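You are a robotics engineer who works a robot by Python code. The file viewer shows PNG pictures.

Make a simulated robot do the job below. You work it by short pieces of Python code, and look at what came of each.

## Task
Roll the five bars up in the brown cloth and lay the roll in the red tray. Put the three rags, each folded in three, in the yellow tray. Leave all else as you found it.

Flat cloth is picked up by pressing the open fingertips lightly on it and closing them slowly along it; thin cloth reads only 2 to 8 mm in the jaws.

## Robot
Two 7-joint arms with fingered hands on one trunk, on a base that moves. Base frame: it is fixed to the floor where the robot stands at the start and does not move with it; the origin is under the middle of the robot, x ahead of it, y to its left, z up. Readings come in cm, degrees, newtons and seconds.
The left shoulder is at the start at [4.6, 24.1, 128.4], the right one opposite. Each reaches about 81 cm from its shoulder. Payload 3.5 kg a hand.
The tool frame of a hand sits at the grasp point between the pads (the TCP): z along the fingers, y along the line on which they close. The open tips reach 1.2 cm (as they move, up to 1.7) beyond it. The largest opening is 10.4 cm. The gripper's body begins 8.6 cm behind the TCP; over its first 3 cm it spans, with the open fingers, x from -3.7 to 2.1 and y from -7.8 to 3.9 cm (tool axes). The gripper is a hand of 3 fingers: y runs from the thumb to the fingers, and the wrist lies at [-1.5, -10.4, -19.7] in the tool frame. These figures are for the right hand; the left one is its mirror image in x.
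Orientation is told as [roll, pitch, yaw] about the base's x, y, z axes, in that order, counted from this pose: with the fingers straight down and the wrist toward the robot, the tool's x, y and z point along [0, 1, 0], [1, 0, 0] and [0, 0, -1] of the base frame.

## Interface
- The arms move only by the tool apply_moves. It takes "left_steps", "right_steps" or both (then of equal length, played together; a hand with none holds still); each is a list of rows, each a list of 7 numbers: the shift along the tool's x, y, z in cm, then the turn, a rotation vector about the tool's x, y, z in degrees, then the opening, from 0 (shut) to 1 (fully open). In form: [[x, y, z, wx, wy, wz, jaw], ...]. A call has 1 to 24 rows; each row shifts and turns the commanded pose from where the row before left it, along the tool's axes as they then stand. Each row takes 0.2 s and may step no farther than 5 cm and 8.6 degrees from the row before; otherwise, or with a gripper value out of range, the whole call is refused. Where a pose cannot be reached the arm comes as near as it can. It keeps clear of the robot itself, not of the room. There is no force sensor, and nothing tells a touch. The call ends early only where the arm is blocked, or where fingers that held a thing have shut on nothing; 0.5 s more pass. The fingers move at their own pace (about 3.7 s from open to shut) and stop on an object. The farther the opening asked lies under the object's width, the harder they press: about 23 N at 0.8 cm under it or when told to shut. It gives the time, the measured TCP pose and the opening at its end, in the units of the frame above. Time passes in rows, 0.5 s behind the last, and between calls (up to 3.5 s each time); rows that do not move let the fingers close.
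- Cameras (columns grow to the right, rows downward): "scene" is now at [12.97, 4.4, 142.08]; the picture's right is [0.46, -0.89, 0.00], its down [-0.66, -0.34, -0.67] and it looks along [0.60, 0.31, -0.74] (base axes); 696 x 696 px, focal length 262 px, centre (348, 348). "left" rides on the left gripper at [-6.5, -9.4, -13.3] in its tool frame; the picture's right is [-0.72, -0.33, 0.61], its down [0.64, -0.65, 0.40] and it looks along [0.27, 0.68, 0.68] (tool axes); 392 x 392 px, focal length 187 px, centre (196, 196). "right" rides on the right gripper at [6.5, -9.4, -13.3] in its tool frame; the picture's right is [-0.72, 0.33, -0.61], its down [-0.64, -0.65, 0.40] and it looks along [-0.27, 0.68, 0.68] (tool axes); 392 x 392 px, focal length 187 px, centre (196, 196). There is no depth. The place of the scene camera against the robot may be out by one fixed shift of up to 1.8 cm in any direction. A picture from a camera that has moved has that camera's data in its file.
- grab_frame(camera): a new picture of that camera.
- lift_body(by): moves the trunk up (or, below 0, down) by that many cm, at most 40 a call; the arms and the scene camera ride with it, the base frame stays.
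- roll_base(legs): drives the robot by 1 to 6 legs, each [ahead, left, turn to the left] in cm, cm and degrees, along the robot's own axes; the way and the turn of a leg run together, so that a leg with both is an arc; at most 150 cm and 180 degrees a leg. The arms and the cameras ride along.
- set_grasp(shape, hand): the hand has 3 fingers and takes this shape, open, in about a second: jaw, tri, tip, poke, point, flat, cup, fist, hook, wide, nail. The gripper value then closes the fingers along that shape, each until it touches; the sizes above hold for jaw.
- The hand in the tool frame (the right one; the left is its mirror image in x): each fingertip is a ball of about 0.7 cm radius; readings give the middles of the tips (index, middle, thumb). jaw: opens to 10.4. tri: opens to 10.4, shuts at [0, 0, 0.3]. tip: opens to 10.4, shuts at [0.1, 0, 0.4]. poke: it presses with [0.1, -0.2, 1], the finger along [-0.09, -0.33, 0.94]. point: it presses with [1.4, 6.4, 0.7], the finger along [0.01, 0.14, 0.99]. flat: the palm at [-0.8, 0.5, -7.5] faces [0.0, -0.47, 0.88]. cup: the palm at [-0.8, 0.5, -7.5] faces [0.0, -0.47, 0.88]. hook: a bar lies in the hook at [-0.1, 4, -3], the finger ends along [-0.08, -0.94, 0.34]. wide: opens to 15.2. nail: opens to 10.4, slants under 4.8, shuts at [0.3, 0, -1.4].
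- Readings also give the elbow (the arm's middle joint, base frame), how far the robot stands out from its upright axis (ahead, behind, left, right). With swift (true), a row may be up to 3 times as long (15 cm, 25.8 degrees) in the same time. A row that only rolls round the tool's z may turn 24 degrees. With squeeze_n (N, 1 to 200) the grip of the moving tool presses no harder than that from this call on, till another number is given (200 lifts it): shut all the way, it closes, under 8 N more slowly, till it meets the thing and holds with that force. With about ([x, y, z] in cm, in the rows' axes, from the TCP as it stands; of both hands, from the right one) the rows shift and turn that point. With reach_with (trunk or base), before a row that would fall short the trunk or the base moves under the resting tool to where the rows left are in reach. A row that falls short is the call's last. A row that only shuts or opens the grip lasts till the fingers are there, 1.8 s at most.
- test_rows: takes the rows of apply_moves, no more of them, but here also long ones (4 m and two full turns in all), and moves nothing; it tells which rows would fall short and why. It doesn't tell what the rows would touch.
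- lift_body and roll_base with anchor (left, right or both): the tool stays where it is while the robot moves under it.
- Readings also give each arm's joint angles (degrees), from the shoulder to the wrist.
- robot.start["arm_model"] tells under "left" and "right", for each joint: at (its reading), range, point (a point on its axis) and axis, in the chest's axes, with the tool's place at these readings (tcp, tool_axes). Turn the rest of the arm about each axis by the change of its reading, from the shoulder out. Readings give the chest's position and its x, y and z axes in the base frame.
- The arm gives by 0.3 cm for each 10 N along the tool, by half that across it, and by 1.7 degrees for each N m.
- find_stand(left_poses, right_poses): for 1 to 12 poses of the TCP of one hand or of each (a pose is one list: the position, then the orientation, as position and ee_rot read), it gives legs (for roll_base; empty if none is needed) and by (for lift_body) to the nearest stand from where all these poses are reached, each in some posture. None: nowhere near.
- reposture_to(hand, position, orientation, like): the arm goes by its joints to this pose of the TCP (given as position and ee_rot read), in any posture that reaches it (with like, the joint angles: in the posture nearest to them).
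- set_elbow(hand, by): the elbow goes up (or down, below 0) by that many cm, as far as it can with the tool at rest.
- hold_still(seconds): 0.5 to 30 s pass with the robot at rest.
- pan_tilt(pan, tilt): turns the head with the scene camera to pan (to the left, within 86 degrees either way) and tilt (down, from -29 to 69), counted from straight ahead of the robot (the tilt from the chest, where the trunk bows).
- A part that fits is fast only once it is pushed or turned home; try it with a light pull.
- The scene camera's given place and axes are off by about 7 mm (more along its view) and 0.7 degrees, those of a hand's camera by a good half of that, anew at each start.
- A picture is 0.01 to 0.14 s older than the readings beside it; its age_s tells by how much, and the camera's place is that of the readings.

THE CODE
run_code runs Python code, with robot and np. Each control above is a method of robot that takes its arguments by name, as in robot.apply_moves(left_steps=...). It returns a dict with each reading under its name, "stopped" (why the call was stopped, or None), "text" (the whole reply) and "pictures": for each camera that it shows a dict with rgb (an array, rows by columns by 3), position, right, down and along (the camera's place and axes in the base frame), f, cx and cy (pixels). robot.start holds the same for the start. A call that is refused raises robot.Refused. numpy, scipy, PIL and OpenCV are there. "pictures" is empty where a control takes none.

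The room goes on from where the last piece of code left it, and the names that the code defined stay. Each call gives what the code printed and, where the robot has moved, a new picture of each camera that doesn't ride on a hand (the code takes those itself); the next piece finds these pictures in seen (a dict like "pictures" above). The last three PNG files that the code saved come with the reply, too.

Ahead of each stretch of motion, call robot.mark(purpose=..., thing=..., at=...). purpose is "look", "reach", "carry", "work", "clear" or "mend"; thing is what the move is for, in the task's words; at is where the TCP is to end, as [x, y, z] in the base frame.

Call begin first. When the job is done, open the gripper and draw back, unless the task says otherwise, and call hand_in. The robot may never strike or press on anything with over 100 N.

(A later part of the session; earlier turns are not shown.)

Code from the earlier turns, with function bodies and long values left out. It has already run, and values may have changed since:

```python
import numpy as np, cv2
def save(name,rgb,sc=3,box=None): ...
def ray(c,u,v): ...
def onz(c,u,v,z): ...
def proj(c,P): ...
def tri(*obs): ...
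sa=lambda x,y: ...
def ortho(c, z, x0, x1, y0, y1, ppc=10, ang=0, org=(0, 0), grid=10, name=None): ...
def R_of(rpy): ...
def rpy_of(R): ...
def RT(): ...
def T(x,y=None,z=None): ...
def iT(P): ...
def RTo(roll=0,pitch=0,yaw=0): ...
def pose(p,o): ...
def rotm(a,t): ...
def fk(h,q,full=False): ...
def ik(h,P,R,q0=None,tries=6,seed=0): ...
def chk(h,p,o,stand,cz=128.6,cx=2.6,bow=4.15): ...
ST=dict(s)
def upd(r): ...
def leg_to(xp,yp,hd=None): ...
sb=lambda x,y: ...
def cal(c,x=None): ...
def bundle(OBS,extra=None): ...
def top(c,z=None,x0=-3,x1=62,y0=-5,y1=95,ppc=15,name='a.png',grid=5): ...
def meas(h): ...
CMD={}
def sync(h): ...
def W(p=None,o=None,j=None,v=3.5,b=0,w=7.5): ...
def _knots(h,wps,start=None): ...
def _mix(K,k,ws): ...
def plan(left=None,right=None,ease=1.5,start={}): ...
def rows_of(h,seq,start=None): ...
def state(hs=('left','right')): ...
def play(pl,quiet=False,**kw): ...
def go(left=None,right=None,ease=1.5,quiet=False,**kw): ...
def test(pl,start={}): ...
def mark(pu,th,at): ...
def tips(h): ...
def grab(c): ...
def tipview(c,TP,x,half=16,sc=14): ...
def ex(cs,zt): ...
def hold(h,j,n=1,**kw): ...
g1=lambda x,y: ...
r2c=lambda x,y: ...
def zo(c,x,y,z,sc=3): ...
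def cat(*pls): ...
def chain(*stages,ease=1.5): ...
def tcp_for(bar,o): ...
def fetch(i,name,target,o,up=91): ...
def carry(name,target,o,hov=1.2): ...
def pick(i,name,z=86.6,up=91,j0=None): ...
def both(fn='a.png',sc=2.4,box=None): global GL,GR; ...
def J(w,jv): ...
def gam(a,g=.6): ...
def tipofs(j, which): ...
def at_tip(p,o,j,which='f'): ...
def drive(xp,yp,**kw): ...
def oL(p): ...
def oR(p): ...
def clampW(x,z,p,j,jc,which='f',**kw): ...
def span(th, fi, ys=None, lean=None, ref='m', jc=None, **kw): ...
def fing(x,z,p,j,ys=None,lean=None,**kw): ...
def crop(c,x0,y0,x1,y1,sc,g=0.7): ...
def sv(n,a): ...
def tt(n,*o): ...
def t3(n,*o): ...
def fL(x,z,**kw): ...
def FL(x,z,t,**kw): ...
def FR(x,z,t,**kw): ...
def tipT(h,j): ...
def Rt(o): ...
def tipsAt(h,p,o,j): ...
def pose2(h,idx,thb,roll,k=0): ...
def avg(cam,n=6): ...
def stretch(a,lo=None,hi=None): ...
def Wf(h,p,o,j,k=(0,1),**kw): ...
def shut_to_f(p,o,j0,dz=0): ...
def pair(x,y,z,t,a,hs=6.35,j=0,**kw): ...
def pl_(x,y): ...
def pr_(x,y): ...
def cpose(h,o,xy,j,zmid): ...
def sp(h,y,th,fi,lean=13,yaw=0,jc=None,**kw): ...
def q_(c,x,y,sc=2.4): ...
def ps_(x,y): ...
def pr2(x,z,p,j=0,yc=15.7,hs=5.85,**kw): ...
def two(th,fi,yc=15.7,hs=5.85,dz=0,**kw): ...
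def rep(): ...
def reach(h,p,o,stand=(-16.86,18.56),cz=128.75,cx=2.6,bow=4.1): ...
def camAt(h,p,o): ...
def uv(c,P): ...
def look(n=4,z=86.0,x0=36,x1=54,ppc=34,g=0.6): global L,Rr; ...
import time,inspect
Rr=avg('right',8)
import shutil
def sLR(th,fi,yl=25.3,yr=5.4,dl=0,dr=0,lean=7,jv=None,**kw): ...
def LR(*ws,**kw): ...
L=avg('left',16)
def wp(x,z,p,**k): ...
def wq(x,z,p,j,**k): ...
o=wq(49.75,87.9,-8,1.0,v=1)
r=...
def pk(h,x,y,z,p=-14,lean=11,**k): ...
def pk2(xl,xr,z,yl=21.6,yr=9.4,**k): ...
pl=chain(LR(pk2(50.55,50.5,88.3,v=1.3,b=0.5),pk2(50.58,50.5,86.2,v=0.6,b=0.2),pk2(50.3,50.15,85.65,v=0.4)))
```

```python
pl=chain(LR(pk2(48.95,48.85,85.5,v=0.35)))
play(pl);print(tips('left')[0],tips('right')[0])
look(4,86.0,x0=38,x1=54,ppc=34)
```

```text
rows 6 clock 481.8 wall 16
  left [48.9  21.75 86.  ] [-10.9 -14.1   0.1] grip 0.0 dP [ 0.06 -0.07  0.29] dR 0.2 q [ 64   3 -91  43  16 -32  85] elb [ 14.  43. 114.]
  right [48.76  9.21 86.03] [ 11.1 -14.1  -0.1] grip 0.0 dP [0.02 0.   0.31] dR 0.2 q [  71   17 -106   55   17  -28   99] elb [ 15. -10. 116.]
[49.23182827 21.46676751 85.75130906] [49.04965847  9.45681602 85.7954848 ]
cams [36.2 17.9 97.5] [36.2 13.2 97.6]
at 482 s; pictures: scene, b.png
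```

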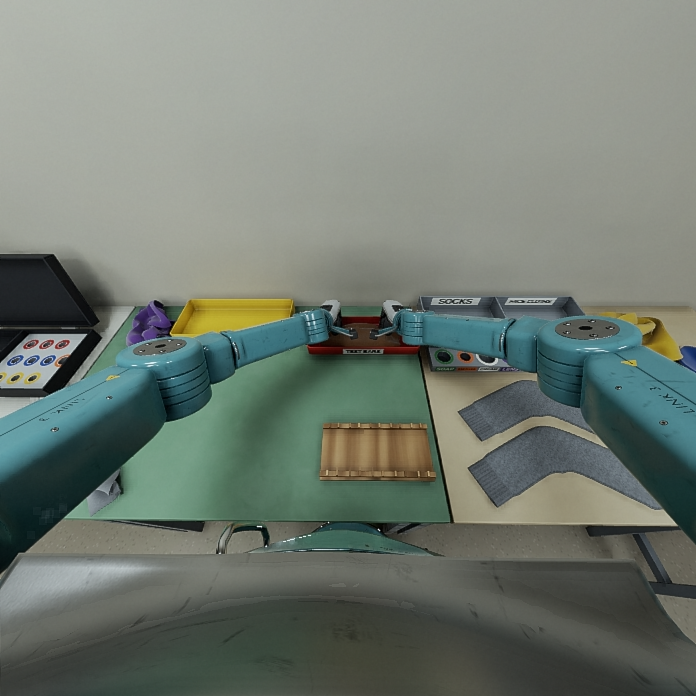

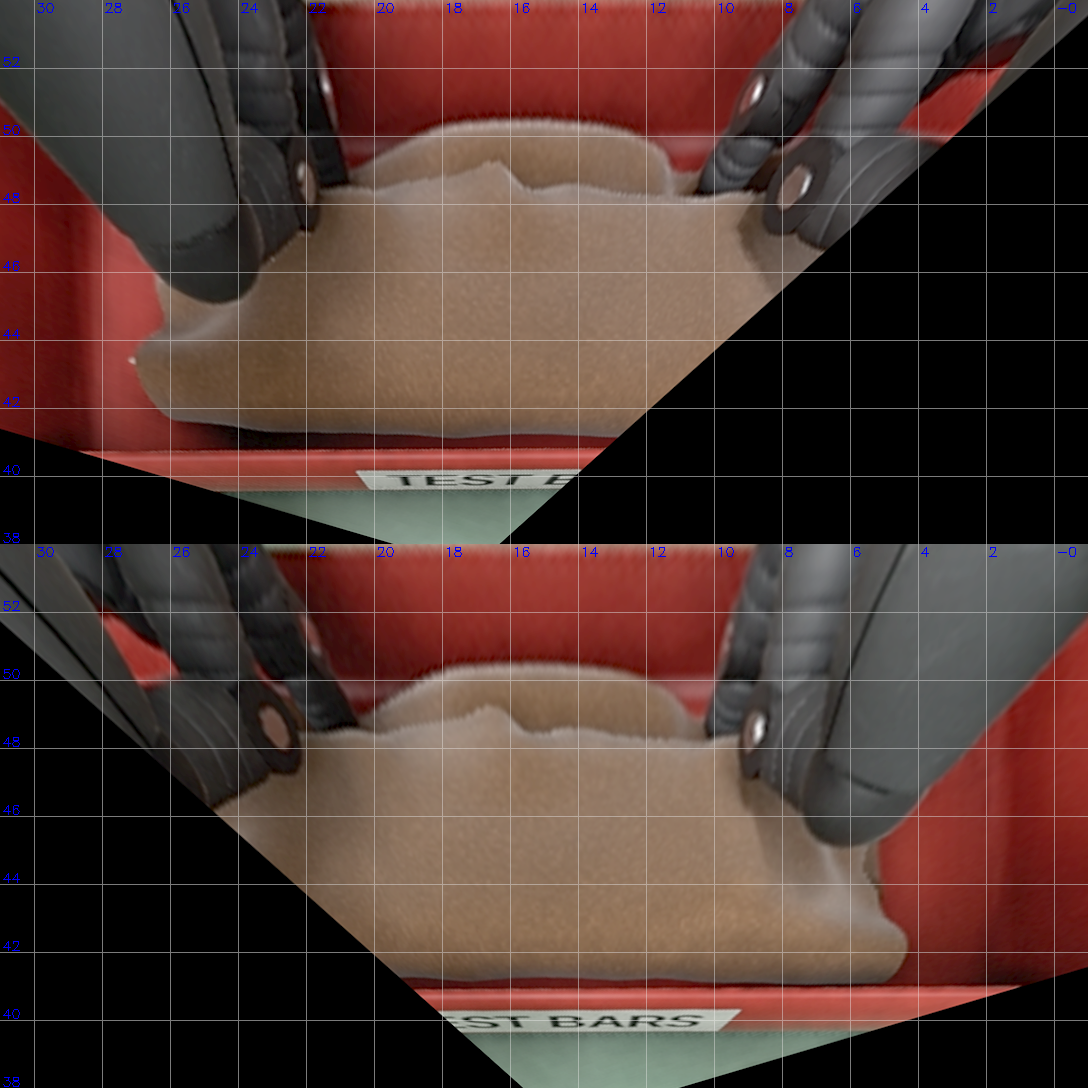

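```python
mark('work','brown cloth: roll on so the seam goes down the front',[46.8,21.5,86.7])
k=dict(yl=21.3,yr=9.7)
pl=chain(LR(pk2(49.5,49.4,86.2,v=0.8,b=0.3),pk2(49.4,49.3,88.3,v=1.3,b=1.0,p=-12),pk2(44.2,44.0,88.4,v=2,b=1.0,p=-5,**k),pk2(43.9,43.7,86.45,v=0.9,p=-5,**k)))
play(pl);print(tips('left')[0],tips('right')[0])
look(3,86.0,x0=38,x1=54,ppc=34);shutil.copy('b.png','a.png')
pl=chain(LR(pk2(46.9,46.8,86.42,v=0.5,p=-5,**k)))
play(pl);print(tips('left')[0],tips('right')[0])
look(4,86.0,x0=38,x1=54,ppc=34)
```

```text
rows 9 clock 484.2 wall 14
  left [43.78 21.51 86.79] [-11.2  -5.3  -0.1] grip 0.0 dP [-0.05 -0.01  0.11] dR 0.4 q [ 67  11 -93  62  28 -44  82] elb [ 15.  47. 115.]
  right [43.48  9.59 86.84] [11.  -5.  -0.1] grip 0.0 dP [-0.15  0.09  0.16] dR 0.1 q [  78   22 -113   72   32  -35   96] elb [ 15. -13. 120.]
[43.71240955 21.23322365 86.49020264] [43.4607972   9.93419406 86.60804919]
cams [ 33.   17.8 100.1] [ 32.9  13.6 100.3]
rows 8 clock 486.6 wall 20
  left [46.75 21.5  86.77] [-11.2  -5.2  -0.1] grip 0.0 dP [-0.08 -0.02  0.12] dR 0.3 q [ 68   6 -92  49  34 -38  74] elb [ 15.  44. 115.]
  right [46.56  9.55 86.85] [11.  -5.  -0.1] grip 0.0 dP [-0.17  0.05  0.2 ] dR 0.1 q [  79   17 -114   60   40  -30   88] elb [ 16. -11. 120.]
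[46.87442775 21.18735836 86.48550072] [46.75671188  9.7890321  86.61821517]
cams [ 36.   17.8 100.1] [ 36.   13.5 100.3]
at 487 s; pictures: scene, a.png, b.png
```

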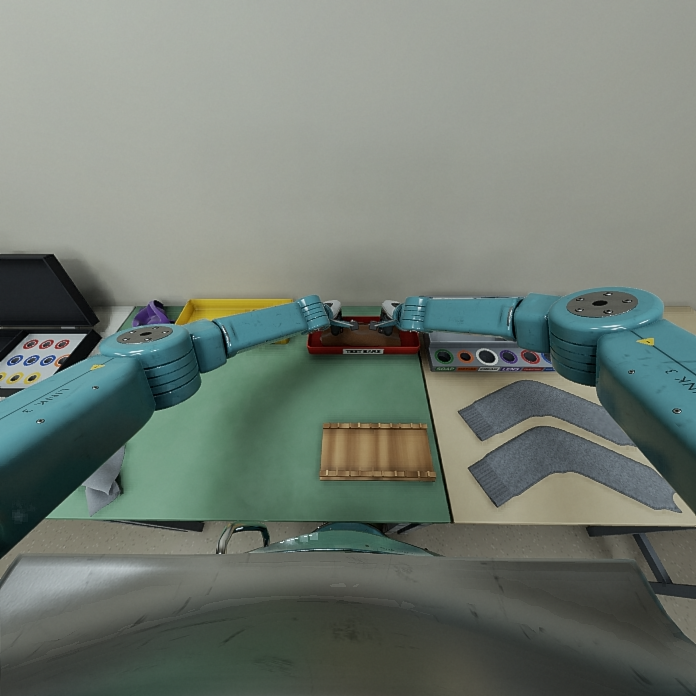

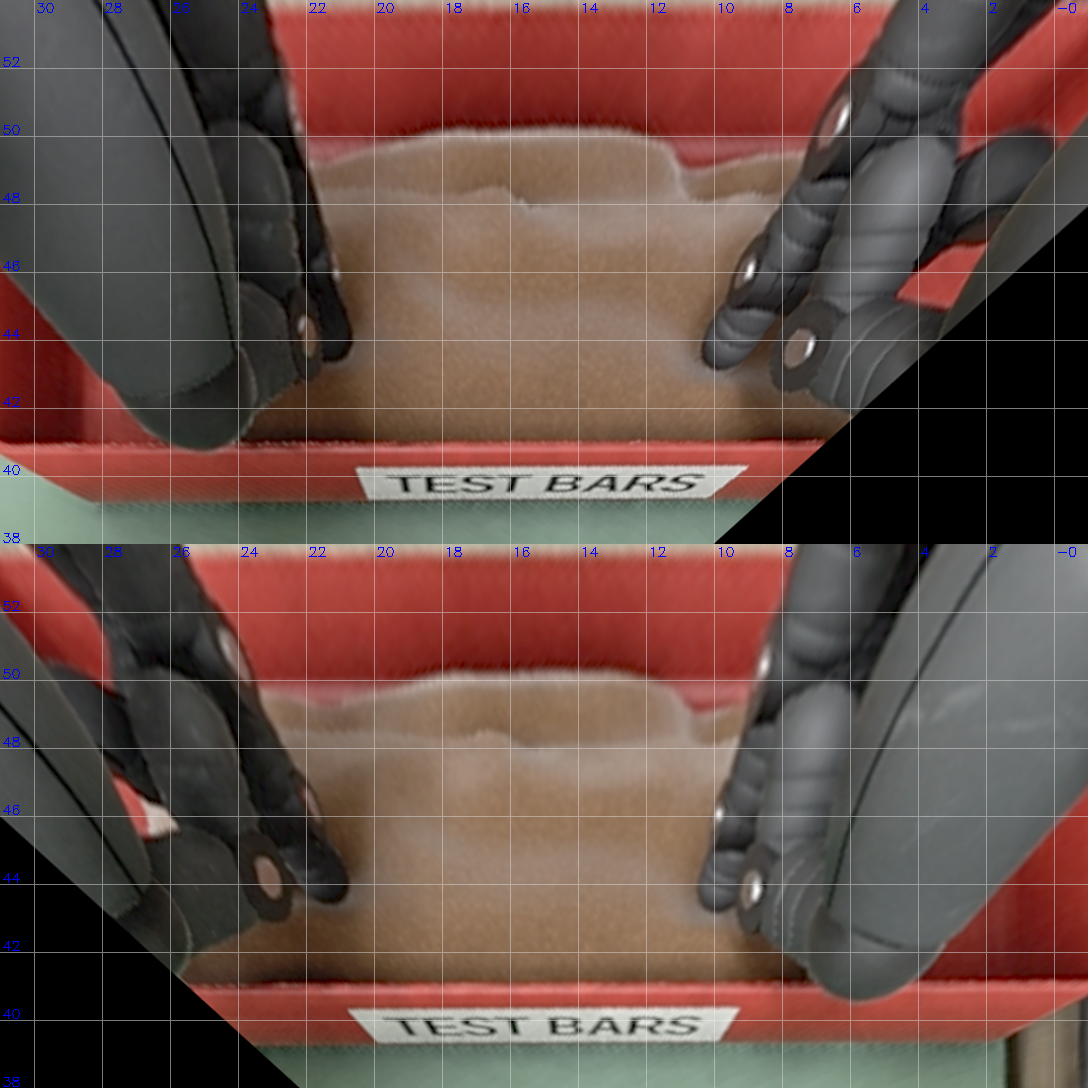

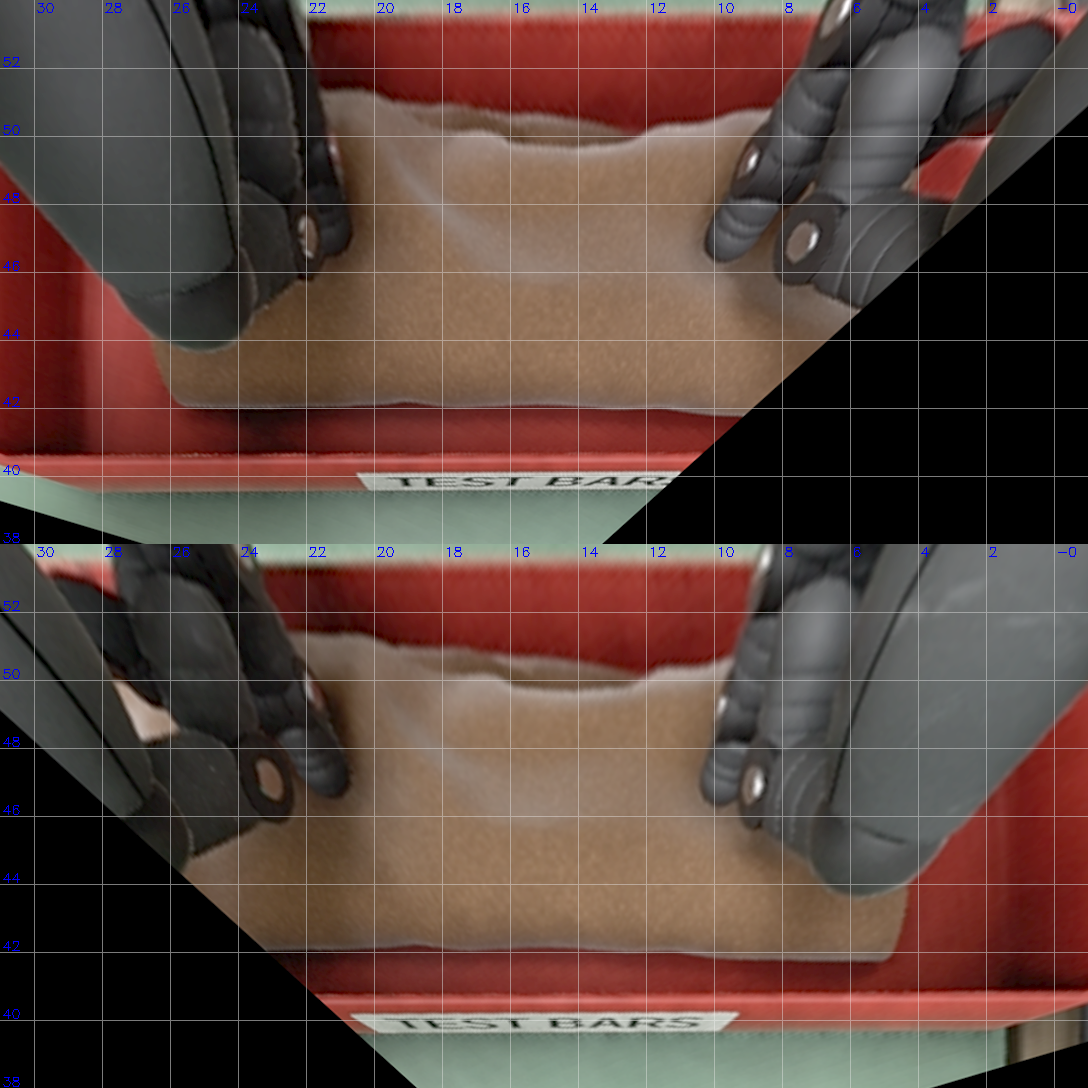

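```python
mark('work','brown cloth: smooth the middle of the outer layer forward',[47.5,15.3,86.7])
rU=pk('right',46.4,8.0,89.0,p=-5,v=1.6,b=1.5);rM=pk('right',43.5,3.5,92.5,p=-8,lean=14,v=3,b=1);rE=pk('right',42.5,2.5,93.0,p=-8,lean=14,v=3)
pl=plan([pk('left',46.7,21.2,88.0,p=-5,v=1.2,b=0.8),pk('left',45.8,15.3,88.2,p=-5,v=2.2,b=0.8),pk('left',45.7,15.2,86.45,p=-5,v=0.9)],[rU,rM,rE])
play(pl);print(tips('left')[0])
go([pk('left',47.6,15.2,86.42,p=-5,v=0.5)]);print(tips('left')[0])
look(4,86.0,x0=38,x1=54,ppc=34)
```

```text
rows 8 clock 488.8 wall 12
  left [45.62 15.41 86.87] [-11.2  -5.3  -0.2] grip 0.0 dP [-0.01 -0.01  0.19] dR 0.4 q [ 67  -4 -92  41  33 -39  76] elb [ 14.  38. 115.]
  right [42.23  2.31 93.38] [14.1 -8.  -0.2] grip 0.0 dP [-0.19  0.02  0.16] dR 0.2 q [  85   40 -112   90   30  -34   94] elb [ 12. -22. 124.]
[45.65829792 15.14946153 86.62920147]
rows 6 clock 490.4 wall 12
  left [47.48 15.41 86.89] [-11.3  -5.3  -0.2] grip 0.0 dP [-0.05 -0.01  0.24] dR 0.5 q [ 68 -11 -90  25  40 -33  65] elb [ 14.  35. 116.]
[47.61931174 15.11702661 86.67451226]
cams [ 36.7  11.7 100.2] [ 30.9   5.5 106.4]
at 490 s; pictures: scene, b.png
```

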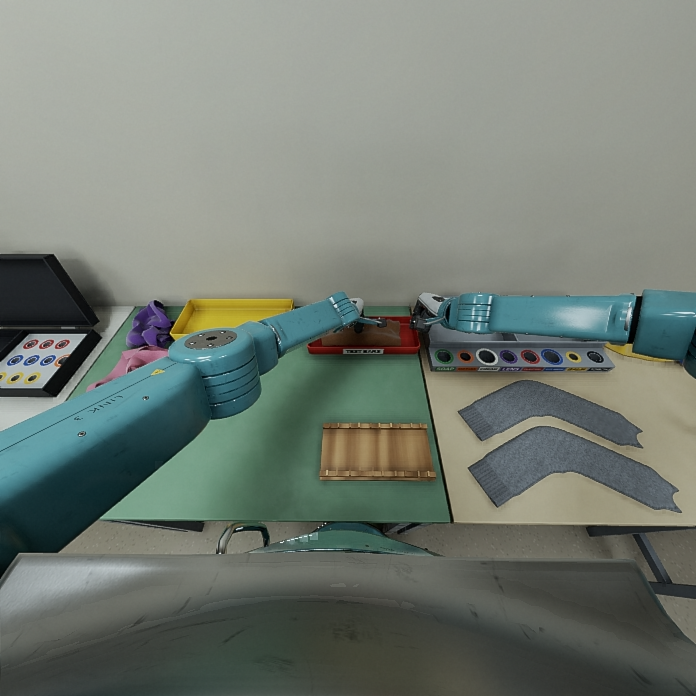

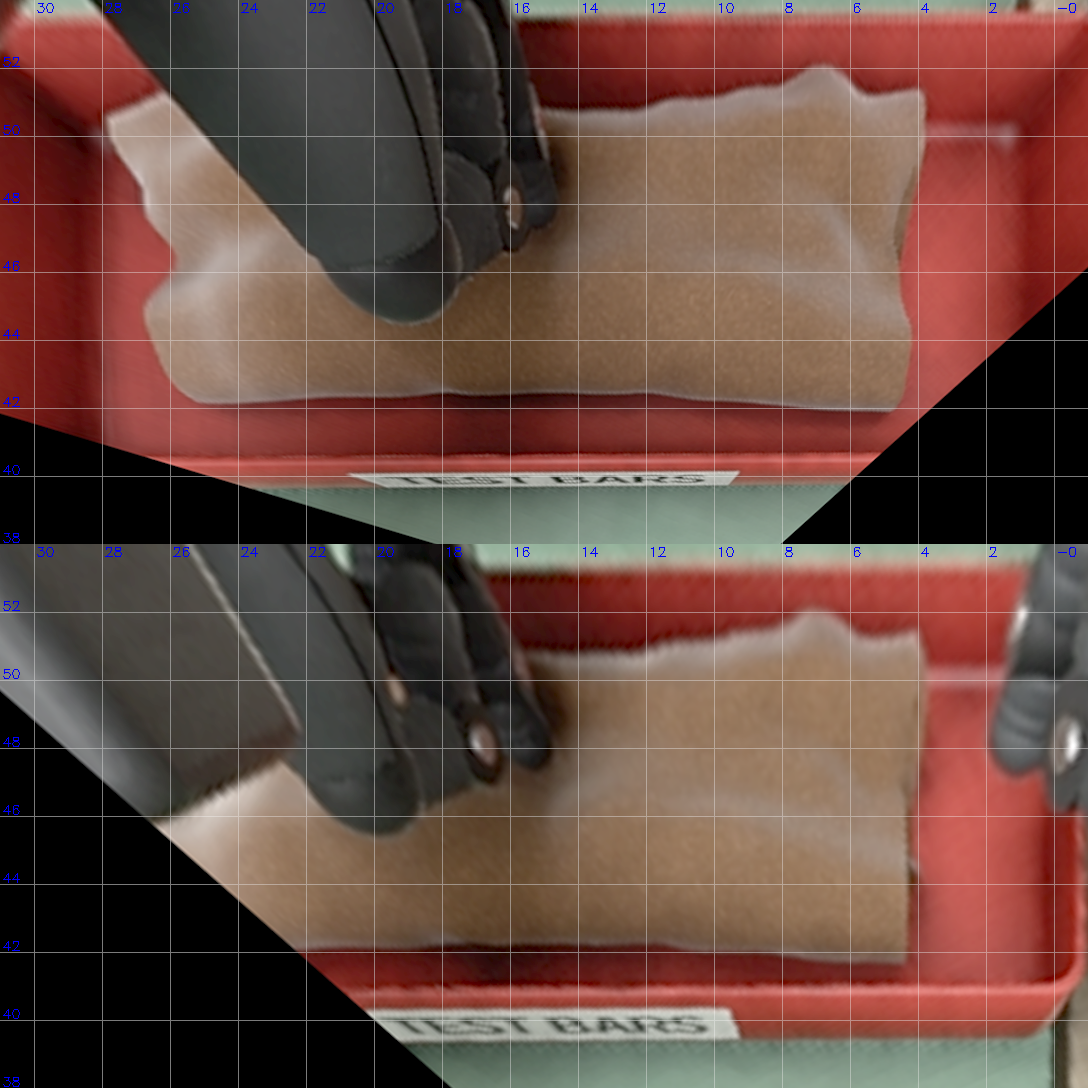

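```python
mark('work','brown cloth: press the outer edge down',[50.4,15.3,85.8])
pl=plan([pk('left',47.9,15.2,87.5,p=-6,v=1.0,b=0.5),pk('left',50.45,15.2,87.7,p=-14,v=1.5,b=0.6),pk('left',50.55,15.2,86.2,p=-14,v=0.7,b=0.2),pk('left',50.3,15.2,85.6,p=-14,v=0.4)])
play(pl);print(tips('left')[0])
look(3,86.0,x0=38,x1=54,ppc=34);shutil.copy('b.png','a.png')
mark('clear','brown cloth',[48,24,93])
pl=plan([pk('left',50.6,15.2,86.1,p=-14,v=0.6,b=0.2),pk('left',50.55,15.2,88.4,p=-14,v=1.3,b=1.2),pk('left',49.5,27,92.5,p=-10,lean=5,v=3)])
play(pl)
look(5,86.0,x0=38,x1=54,ppc=34)
```

```text
rows 8 clock 491.6 wall 7
  left [49.73 15.39 87.87] [-11.2 -12.4  -0.3] grip 0.0 dP [-0.47 -0.03  2.06] dR 1.6 q [ 67 -18 -94  10  39 -22  66] elb [ 12.  31. 116.]
[49.51932294 15.12742201 87.73200963]
cams [37.4 11.7 99.8] [ 30.9   5.5 106.4]
rows 9 clock 493.8 wall 4
  left [49.12 27.29 94.8 ] [-5.3 -8.8 -0.2] grip 0.0 dP [-0.29  0.1   2.06] dR 1.3 q [ 78  16 -95  64  37 -47  73] elb [ 16.  49. 120.]
cams [ 37.6  22.1 107. ] [ 30.9   5.5 106.4]
at 494 s; pictures: scene, a.png, b.png
```

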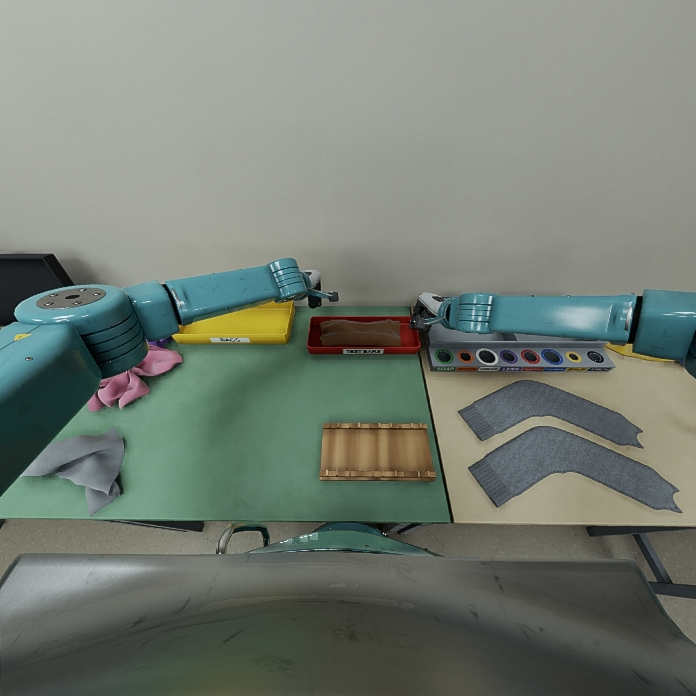

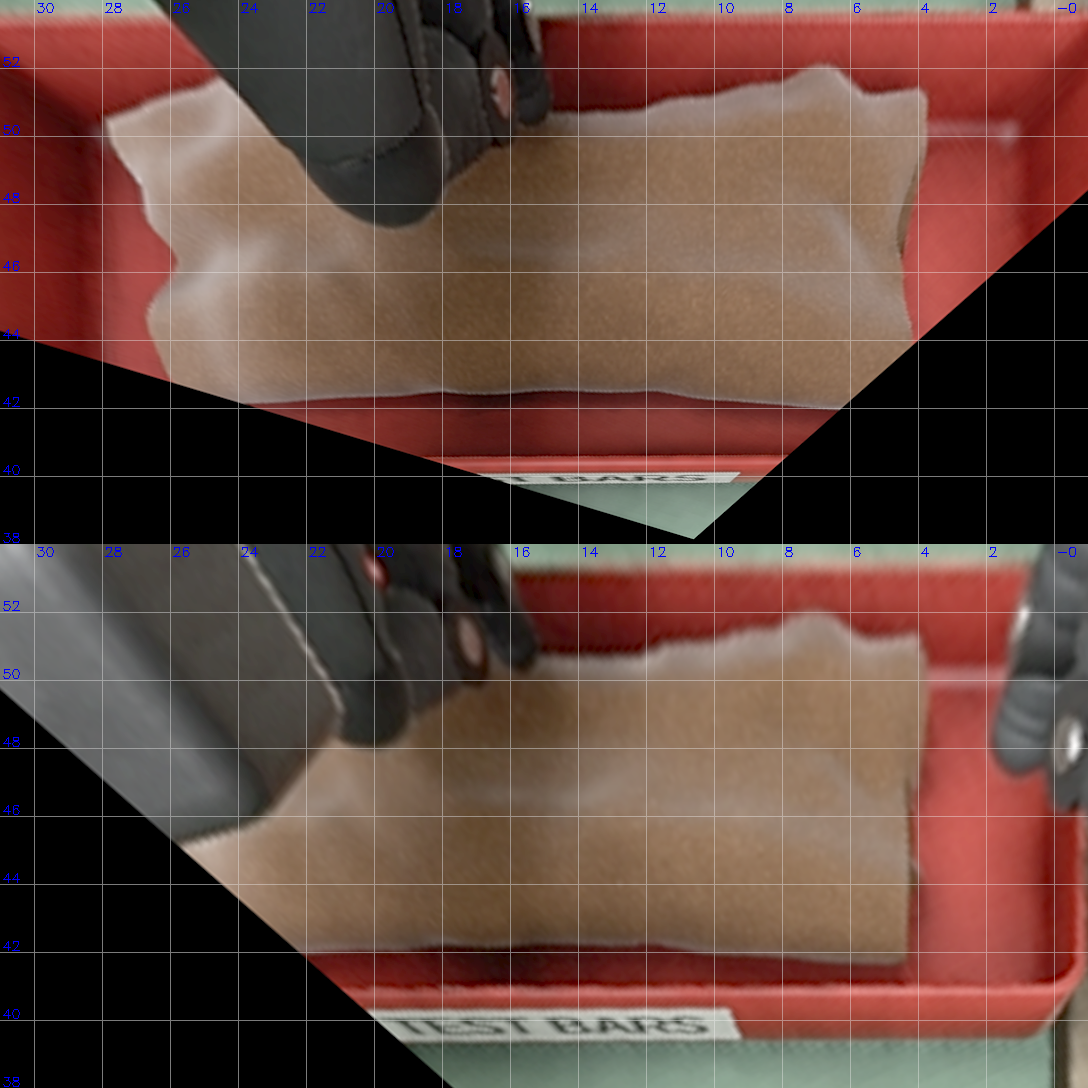

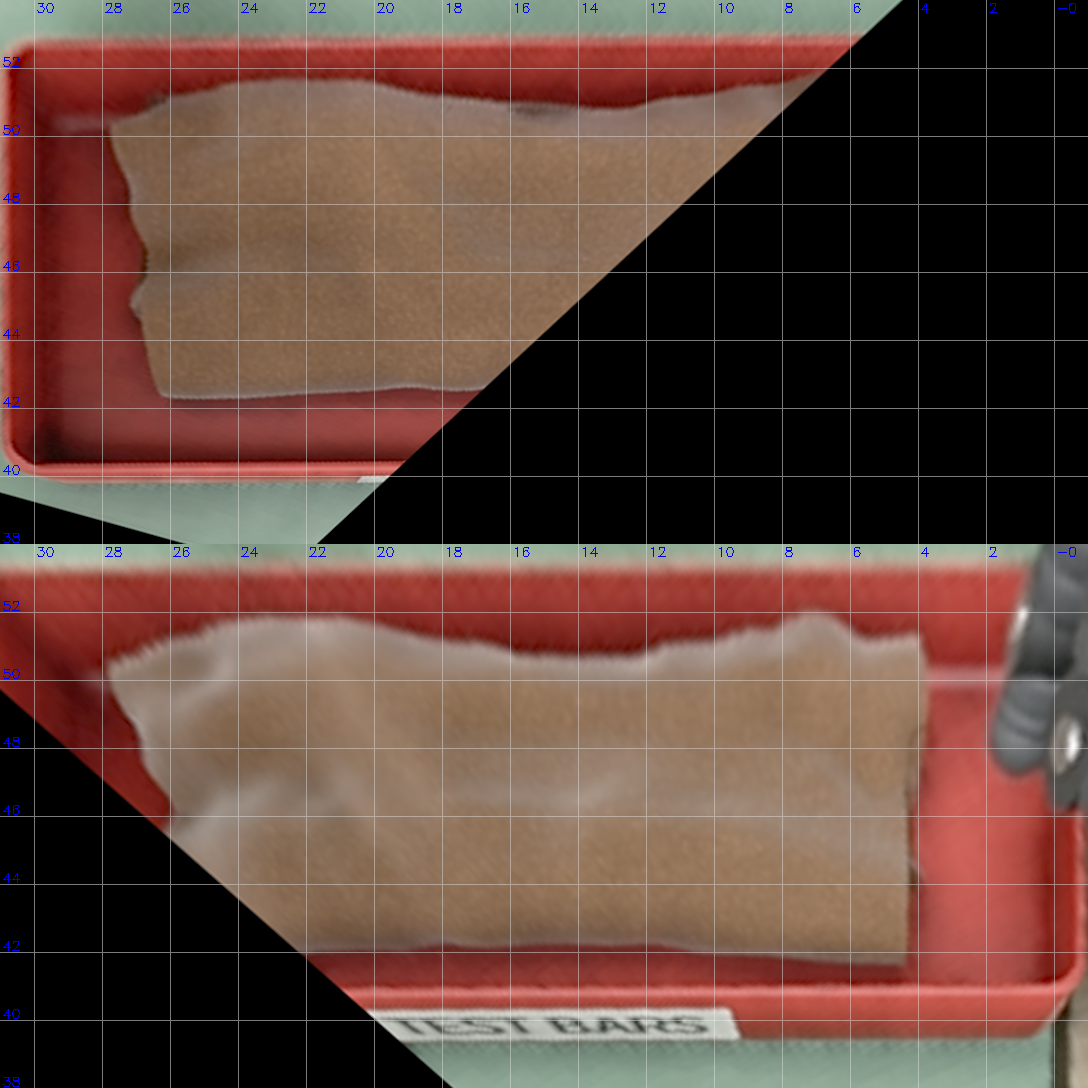

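```python
sync('left')
_play0=play
def play(pl,quiet=False,**kw):
    r=_play0(pl,quiet,**kw)
    bad=[h for h in pl if np.linalg.norm(meas(h)[0]-CMD[h][0])>1.2]
    if bad:
        print('OFF TARGET',bad,r['text'][:200])
        for h in bad: sync(h)
        raise RuntimeError('off target')
    return r
mark('work','brown cloth: press the outer edge down',[50.4,21,85.8])
k=dict(yl=21.0,yr=9.2)
pl=chain(LR(pk2(50.0,49.6,89.6,v=2.5,b=1.2,**k),pk2(50.5,50.5,87.6,v=1.3,b=0.5,**k),pk2(50.58,50.55,86.2,v=0.6,b=0.2,**k),pk2(50.3,50.2,85.5,v=0.4,**k)));test(pl)
play(pl);print(tips('left')[0],tips('right')[0])
look(3,86.0,x0=38,x1=54,ppc=34);shutil.copy('b.png','a.png')
mark('clear','brown cloth',[48,23,93])
pl=chain(LR(pk2(50.6,50.55,85.9,v=0.6,b=0.2,**k),pk2(50.6,50.55,88.4,v=1.3,b=1.2,**k),pk2(49.0,49.0,93.5,v=3,yl=22.5,yr=8.5,p=-8)))
play(pl)
look(5,86.0,x0=38,x1=54,ppc=34)
```

```text
12 rows: every row is in reach
left fingertips at the last pose, as now bent (base frame): [[97.7, 35.8, 85.4], [95.6, 37.3, 89.9], [96.3, 35.9, 89.6]]
right fingertips at the last pose, as now bent (base frame): [[100.9, 24.6, 85.6], [100.0, 22.2, 90.1], [99.7, 23.8, 89.8]]
rows 12 clock 496.7 wall 14
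  left [50.22 21.18 85.79] [-10.9 -13.7   0.4] grip 0.0 dP [ 0.03 -0.03  0.08] dR 0.5 q [ 65  -3 -92  30  22 -26  80] elb [ 14.  39. 114.]
  right [49.99  9.02 85.97] [ 11.  -14.2   0.2] grip 0.0 dP [-0.1   0.02  0.25] dR 0.3 q [  71   14 -107   49   20  -24   96] elb [ 15.  -9. 116.]
[50.40100919 20.93941698 85.60948657] [50.28623713  9.30425563 85.627822  ]
cams [37.6 17.3 97.4] [37.4 12.9 97.5]
rows 7 clock 498.8 wall 7
  left [48.9  22.74 93.64] [-10.7  -7.9   0.1] grip 0.0 dP [-0.01  0.02 -0.08] dR 0.3 q [ 75  10 -92  58  37 -43  74] elb [ 16.  46. 119.]
  right [48.68  8.36 93.93] [11.1 -8.  -0.1] grip 0.0 dP [-0.24  0.06  0.2 ] dR 0.1 q [  86   21 -113   67   44  -32   85] elb [ 16. -13. 124.]
cams [ 37.5  18.8 106.4] [ 37.4  12.3 106.8]
at 499 s; pictures: scene, a.png, b.png
```

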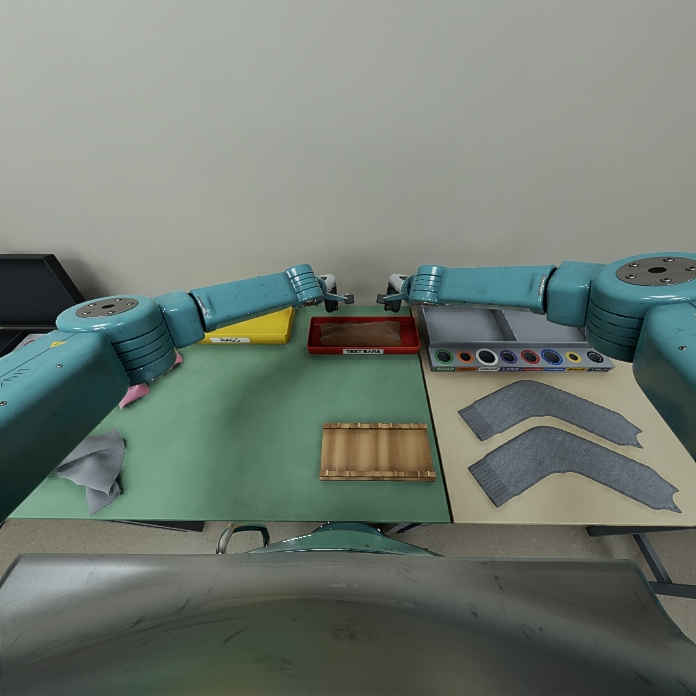

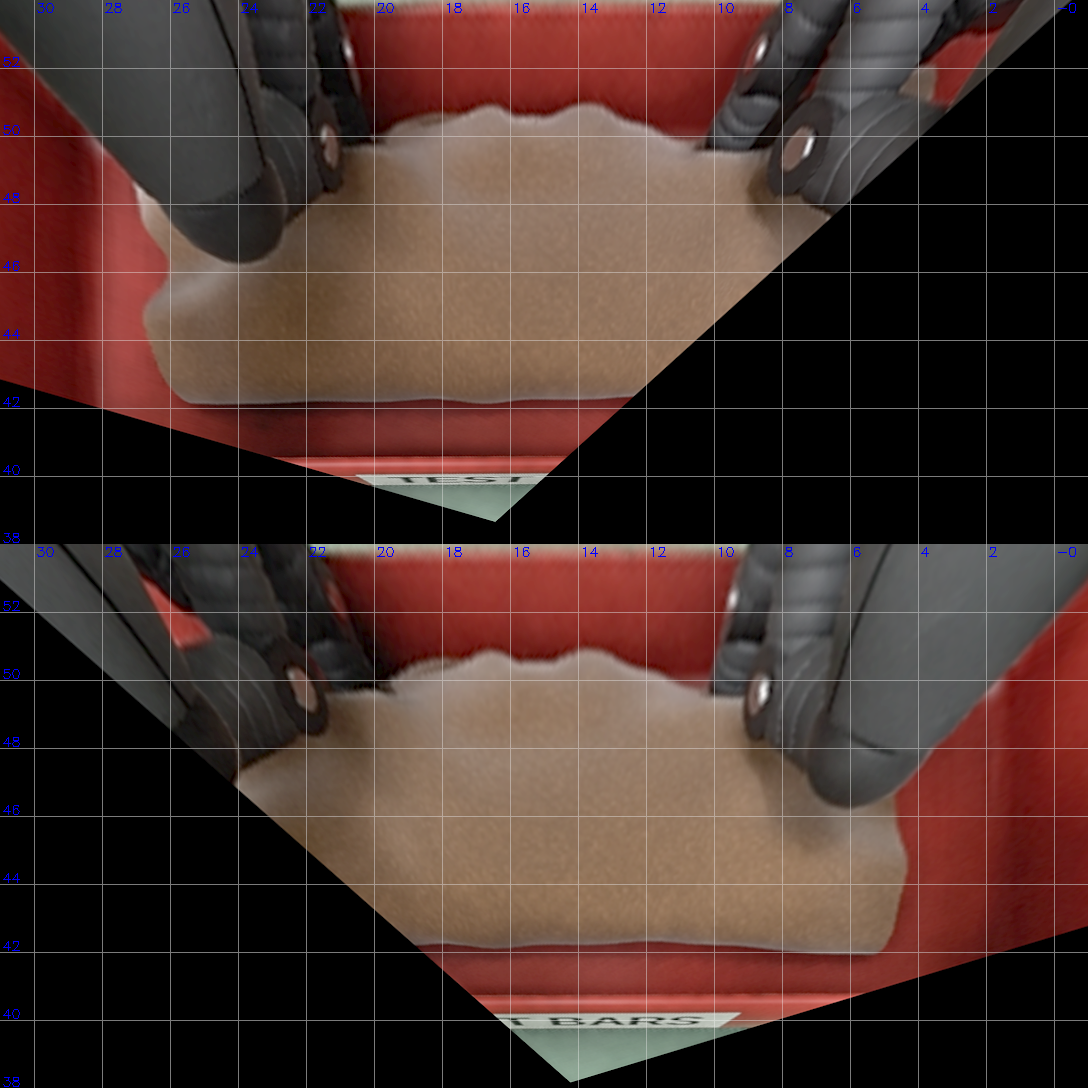

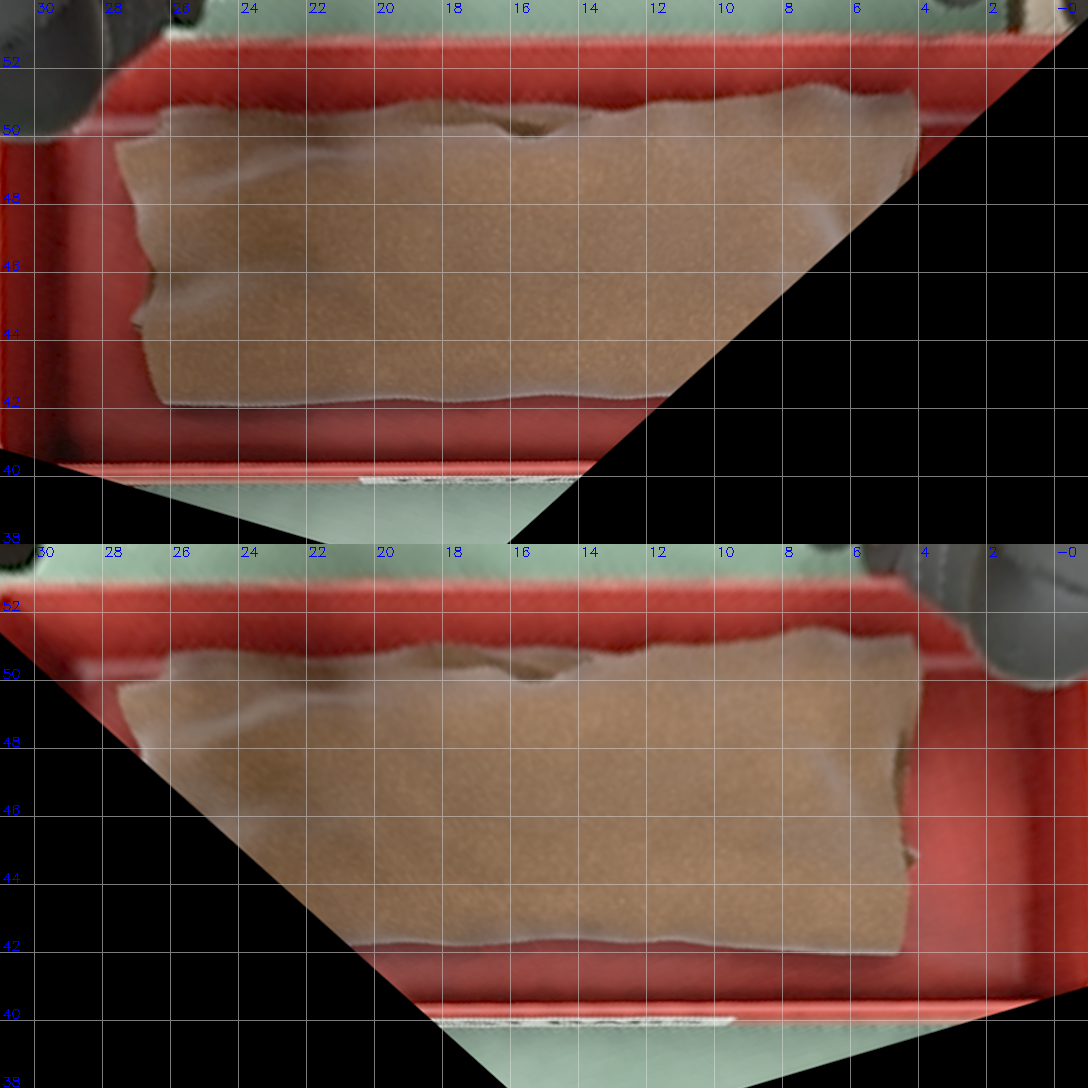

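```python
mark('reach','rags: drive in front of the yellow tray',[49,56,93.6])
for h in('left','right'): upd(robot.set_grasp(shape='jaw',hand=h))
drive(-17,52.5)
S=avg('scene',8)
print(iT(S['position']).round(1), ST.get('head pan, tilt'), [k for k in ST])
top(S,z=84.5,x0=-2,x1=62,y0=25,y1=100,ppc=15,name='a.png',grid=5)
both('b.png')
```

```text
base [-17.1  51.9   0. ] 17.4 None [73.0, 24.0, 33.0, 40.0]
  left [48.7  55.52 93.72] [-10.6  -7.9   0.2] grip 10.1 dP [0. 0. 0.] dR 0.0 q [ 75  10 -92  57  37 -43  74] elb [ 16.  79. 119.]
  right [48.49 41.17 93.88] [11.1 -8.   0.2] grip 9.83 dP [0. 0. 0.] dR 0.0 q [  86   21 -114   67   44  -32   85] elb [ 16.  20. 124.]
[ -3.6  52.2 141.7] [0.0, 52.0] ['stopped', 'text', 'clock', 'left_position', 'left_ee_rot', 'left_grip_width', 'left_shape', 'left_fingertips', 'left_joint angles', 'left_elbow', 'right_position', 'right_ee_rot', 'right_grip_width', 'right_shape', 'right_fingertips', 'right_joint angles', 'right_elbow', 'trunk travel left (down, up)', 'robot x, y, heading', 'stands out', 'chest position', 'chest axes', 'head pan, tilt', 'pictures', 'arm_model', "right joints allow a turn about the tool's z of", 'stopped in row 8 (right hand)', "left joints allow a turn about the tool's z of", 'stopped in leg 2', 'stopped in row 6 (right hand)', 'stopped in row 18 (right hand)', 'stopped in row 21 (right hand)', 'stopped in row 4 (right hand)', 'left hand out of reach, approached as far as the arm can']
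at 503 s; pictures: scene, a.png, b.png
```

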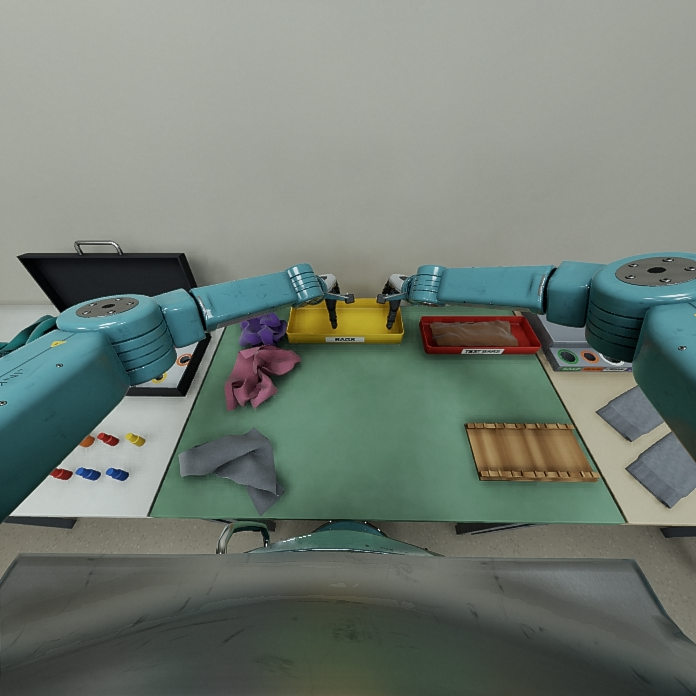

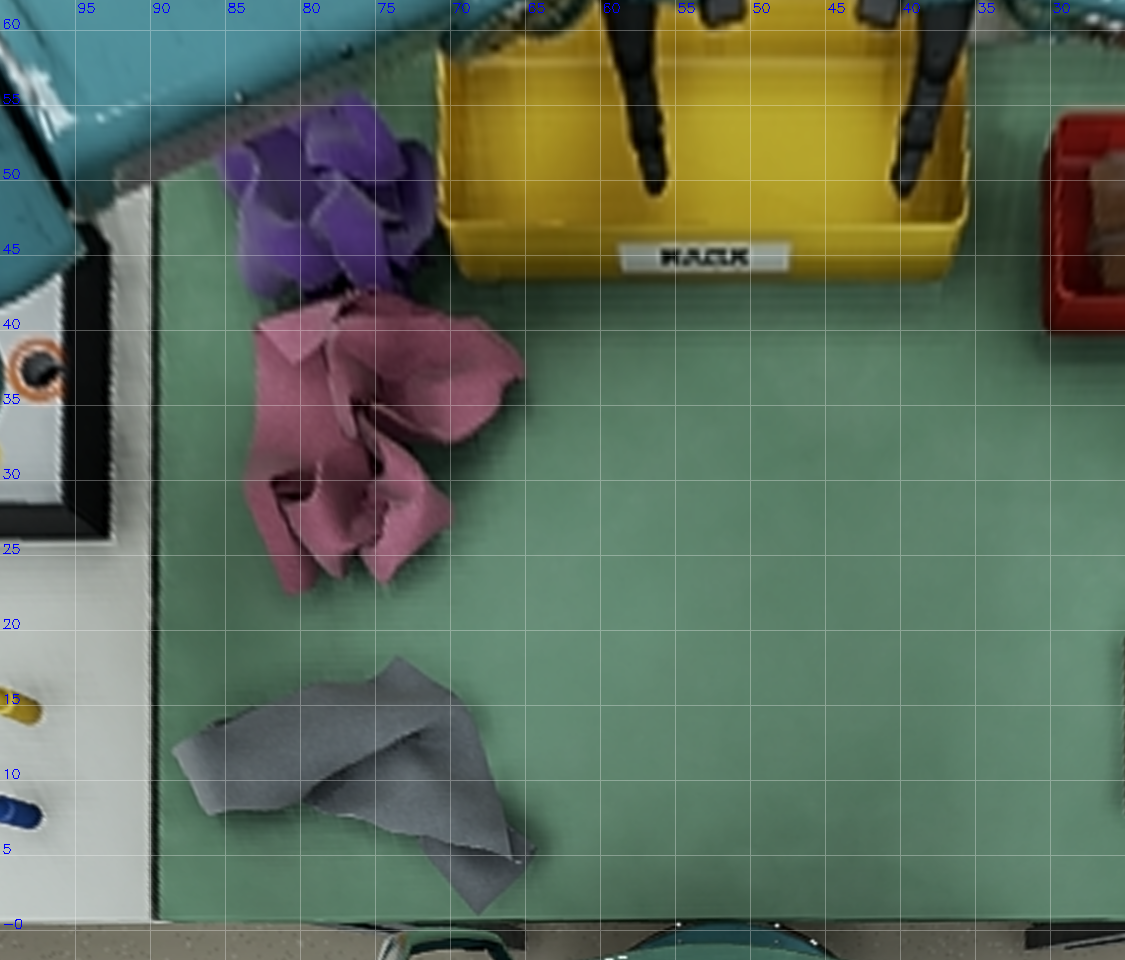

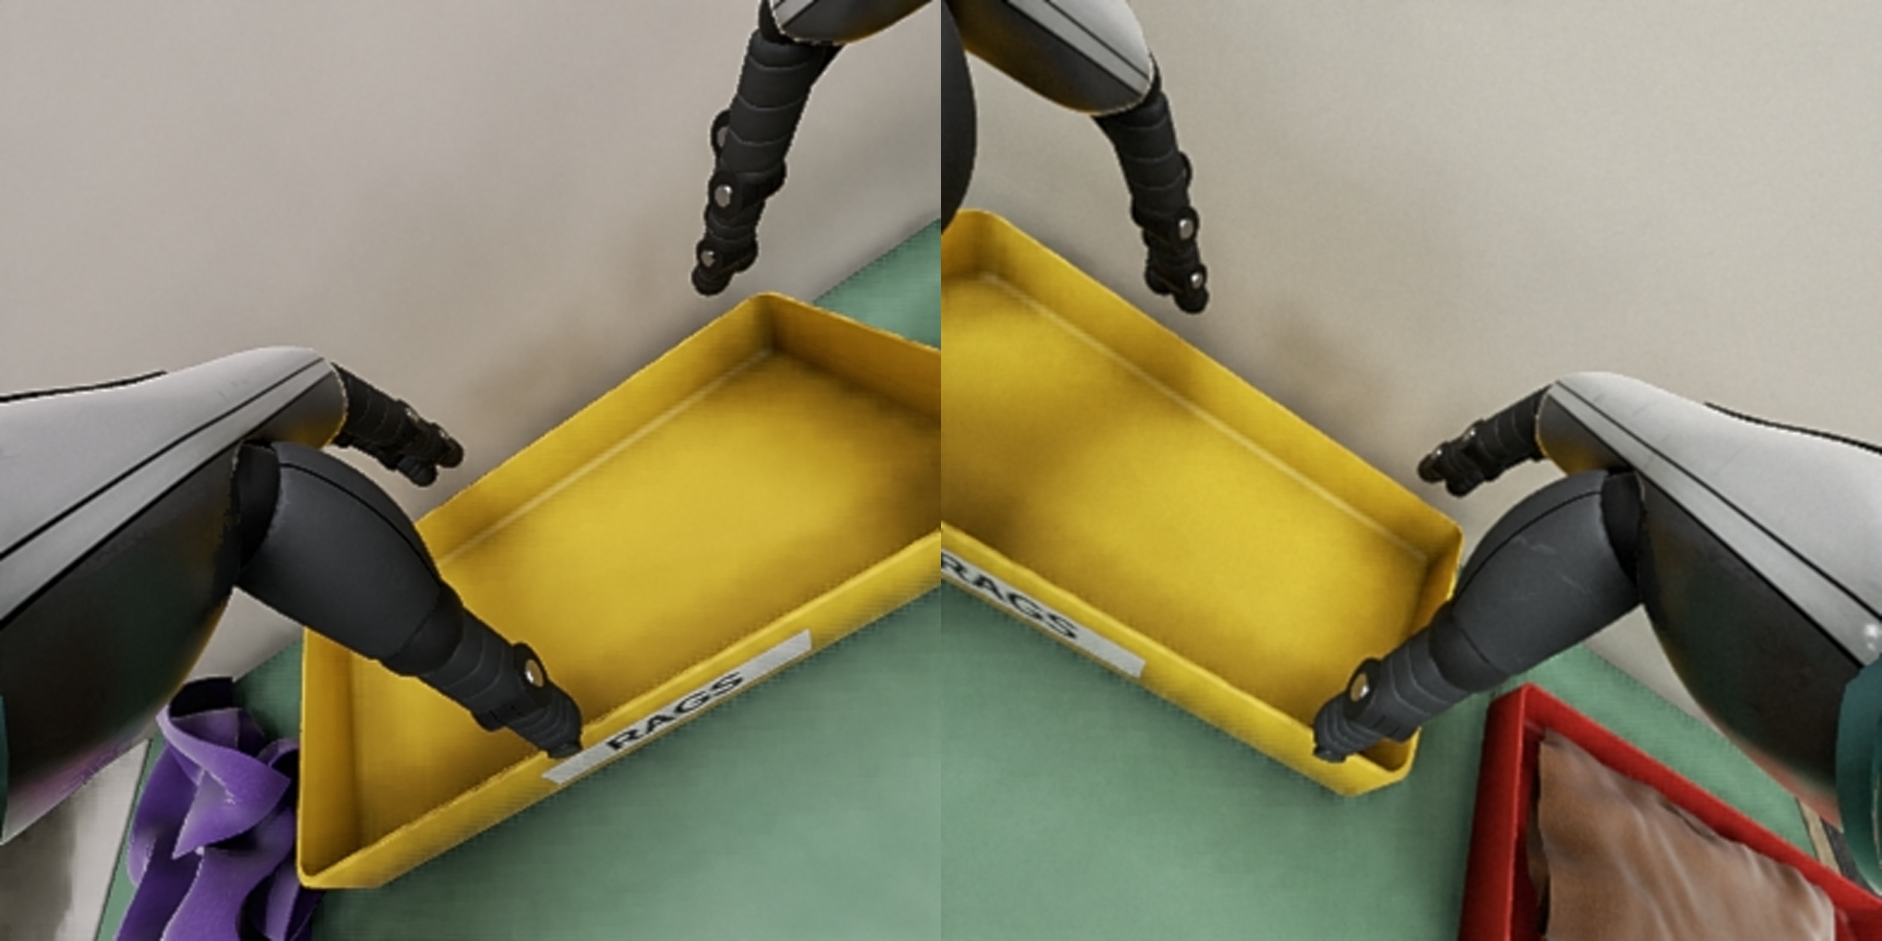

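```python
L=avg('left',4);Rr=avg('right',4)
ims=[top(c,z=z,x0=41,x1=61,y0=33,y1=73,ppc=24,name=None,grid=2) for z in(88.1,84.3) for c in (L,Rr)]
sv('b.png',np.vstack([np.hstack(ims[:2]),np.hstack(ims[2:])]))
S=avg('scene',16)
sv('a.png',crop(S,170,415,300,525,9,0.8))
sv('c.png',crop(S,205,300,315,420,9,0.7))
```

```text
at 503 s; pictures: b.png, a.png, c.png
```

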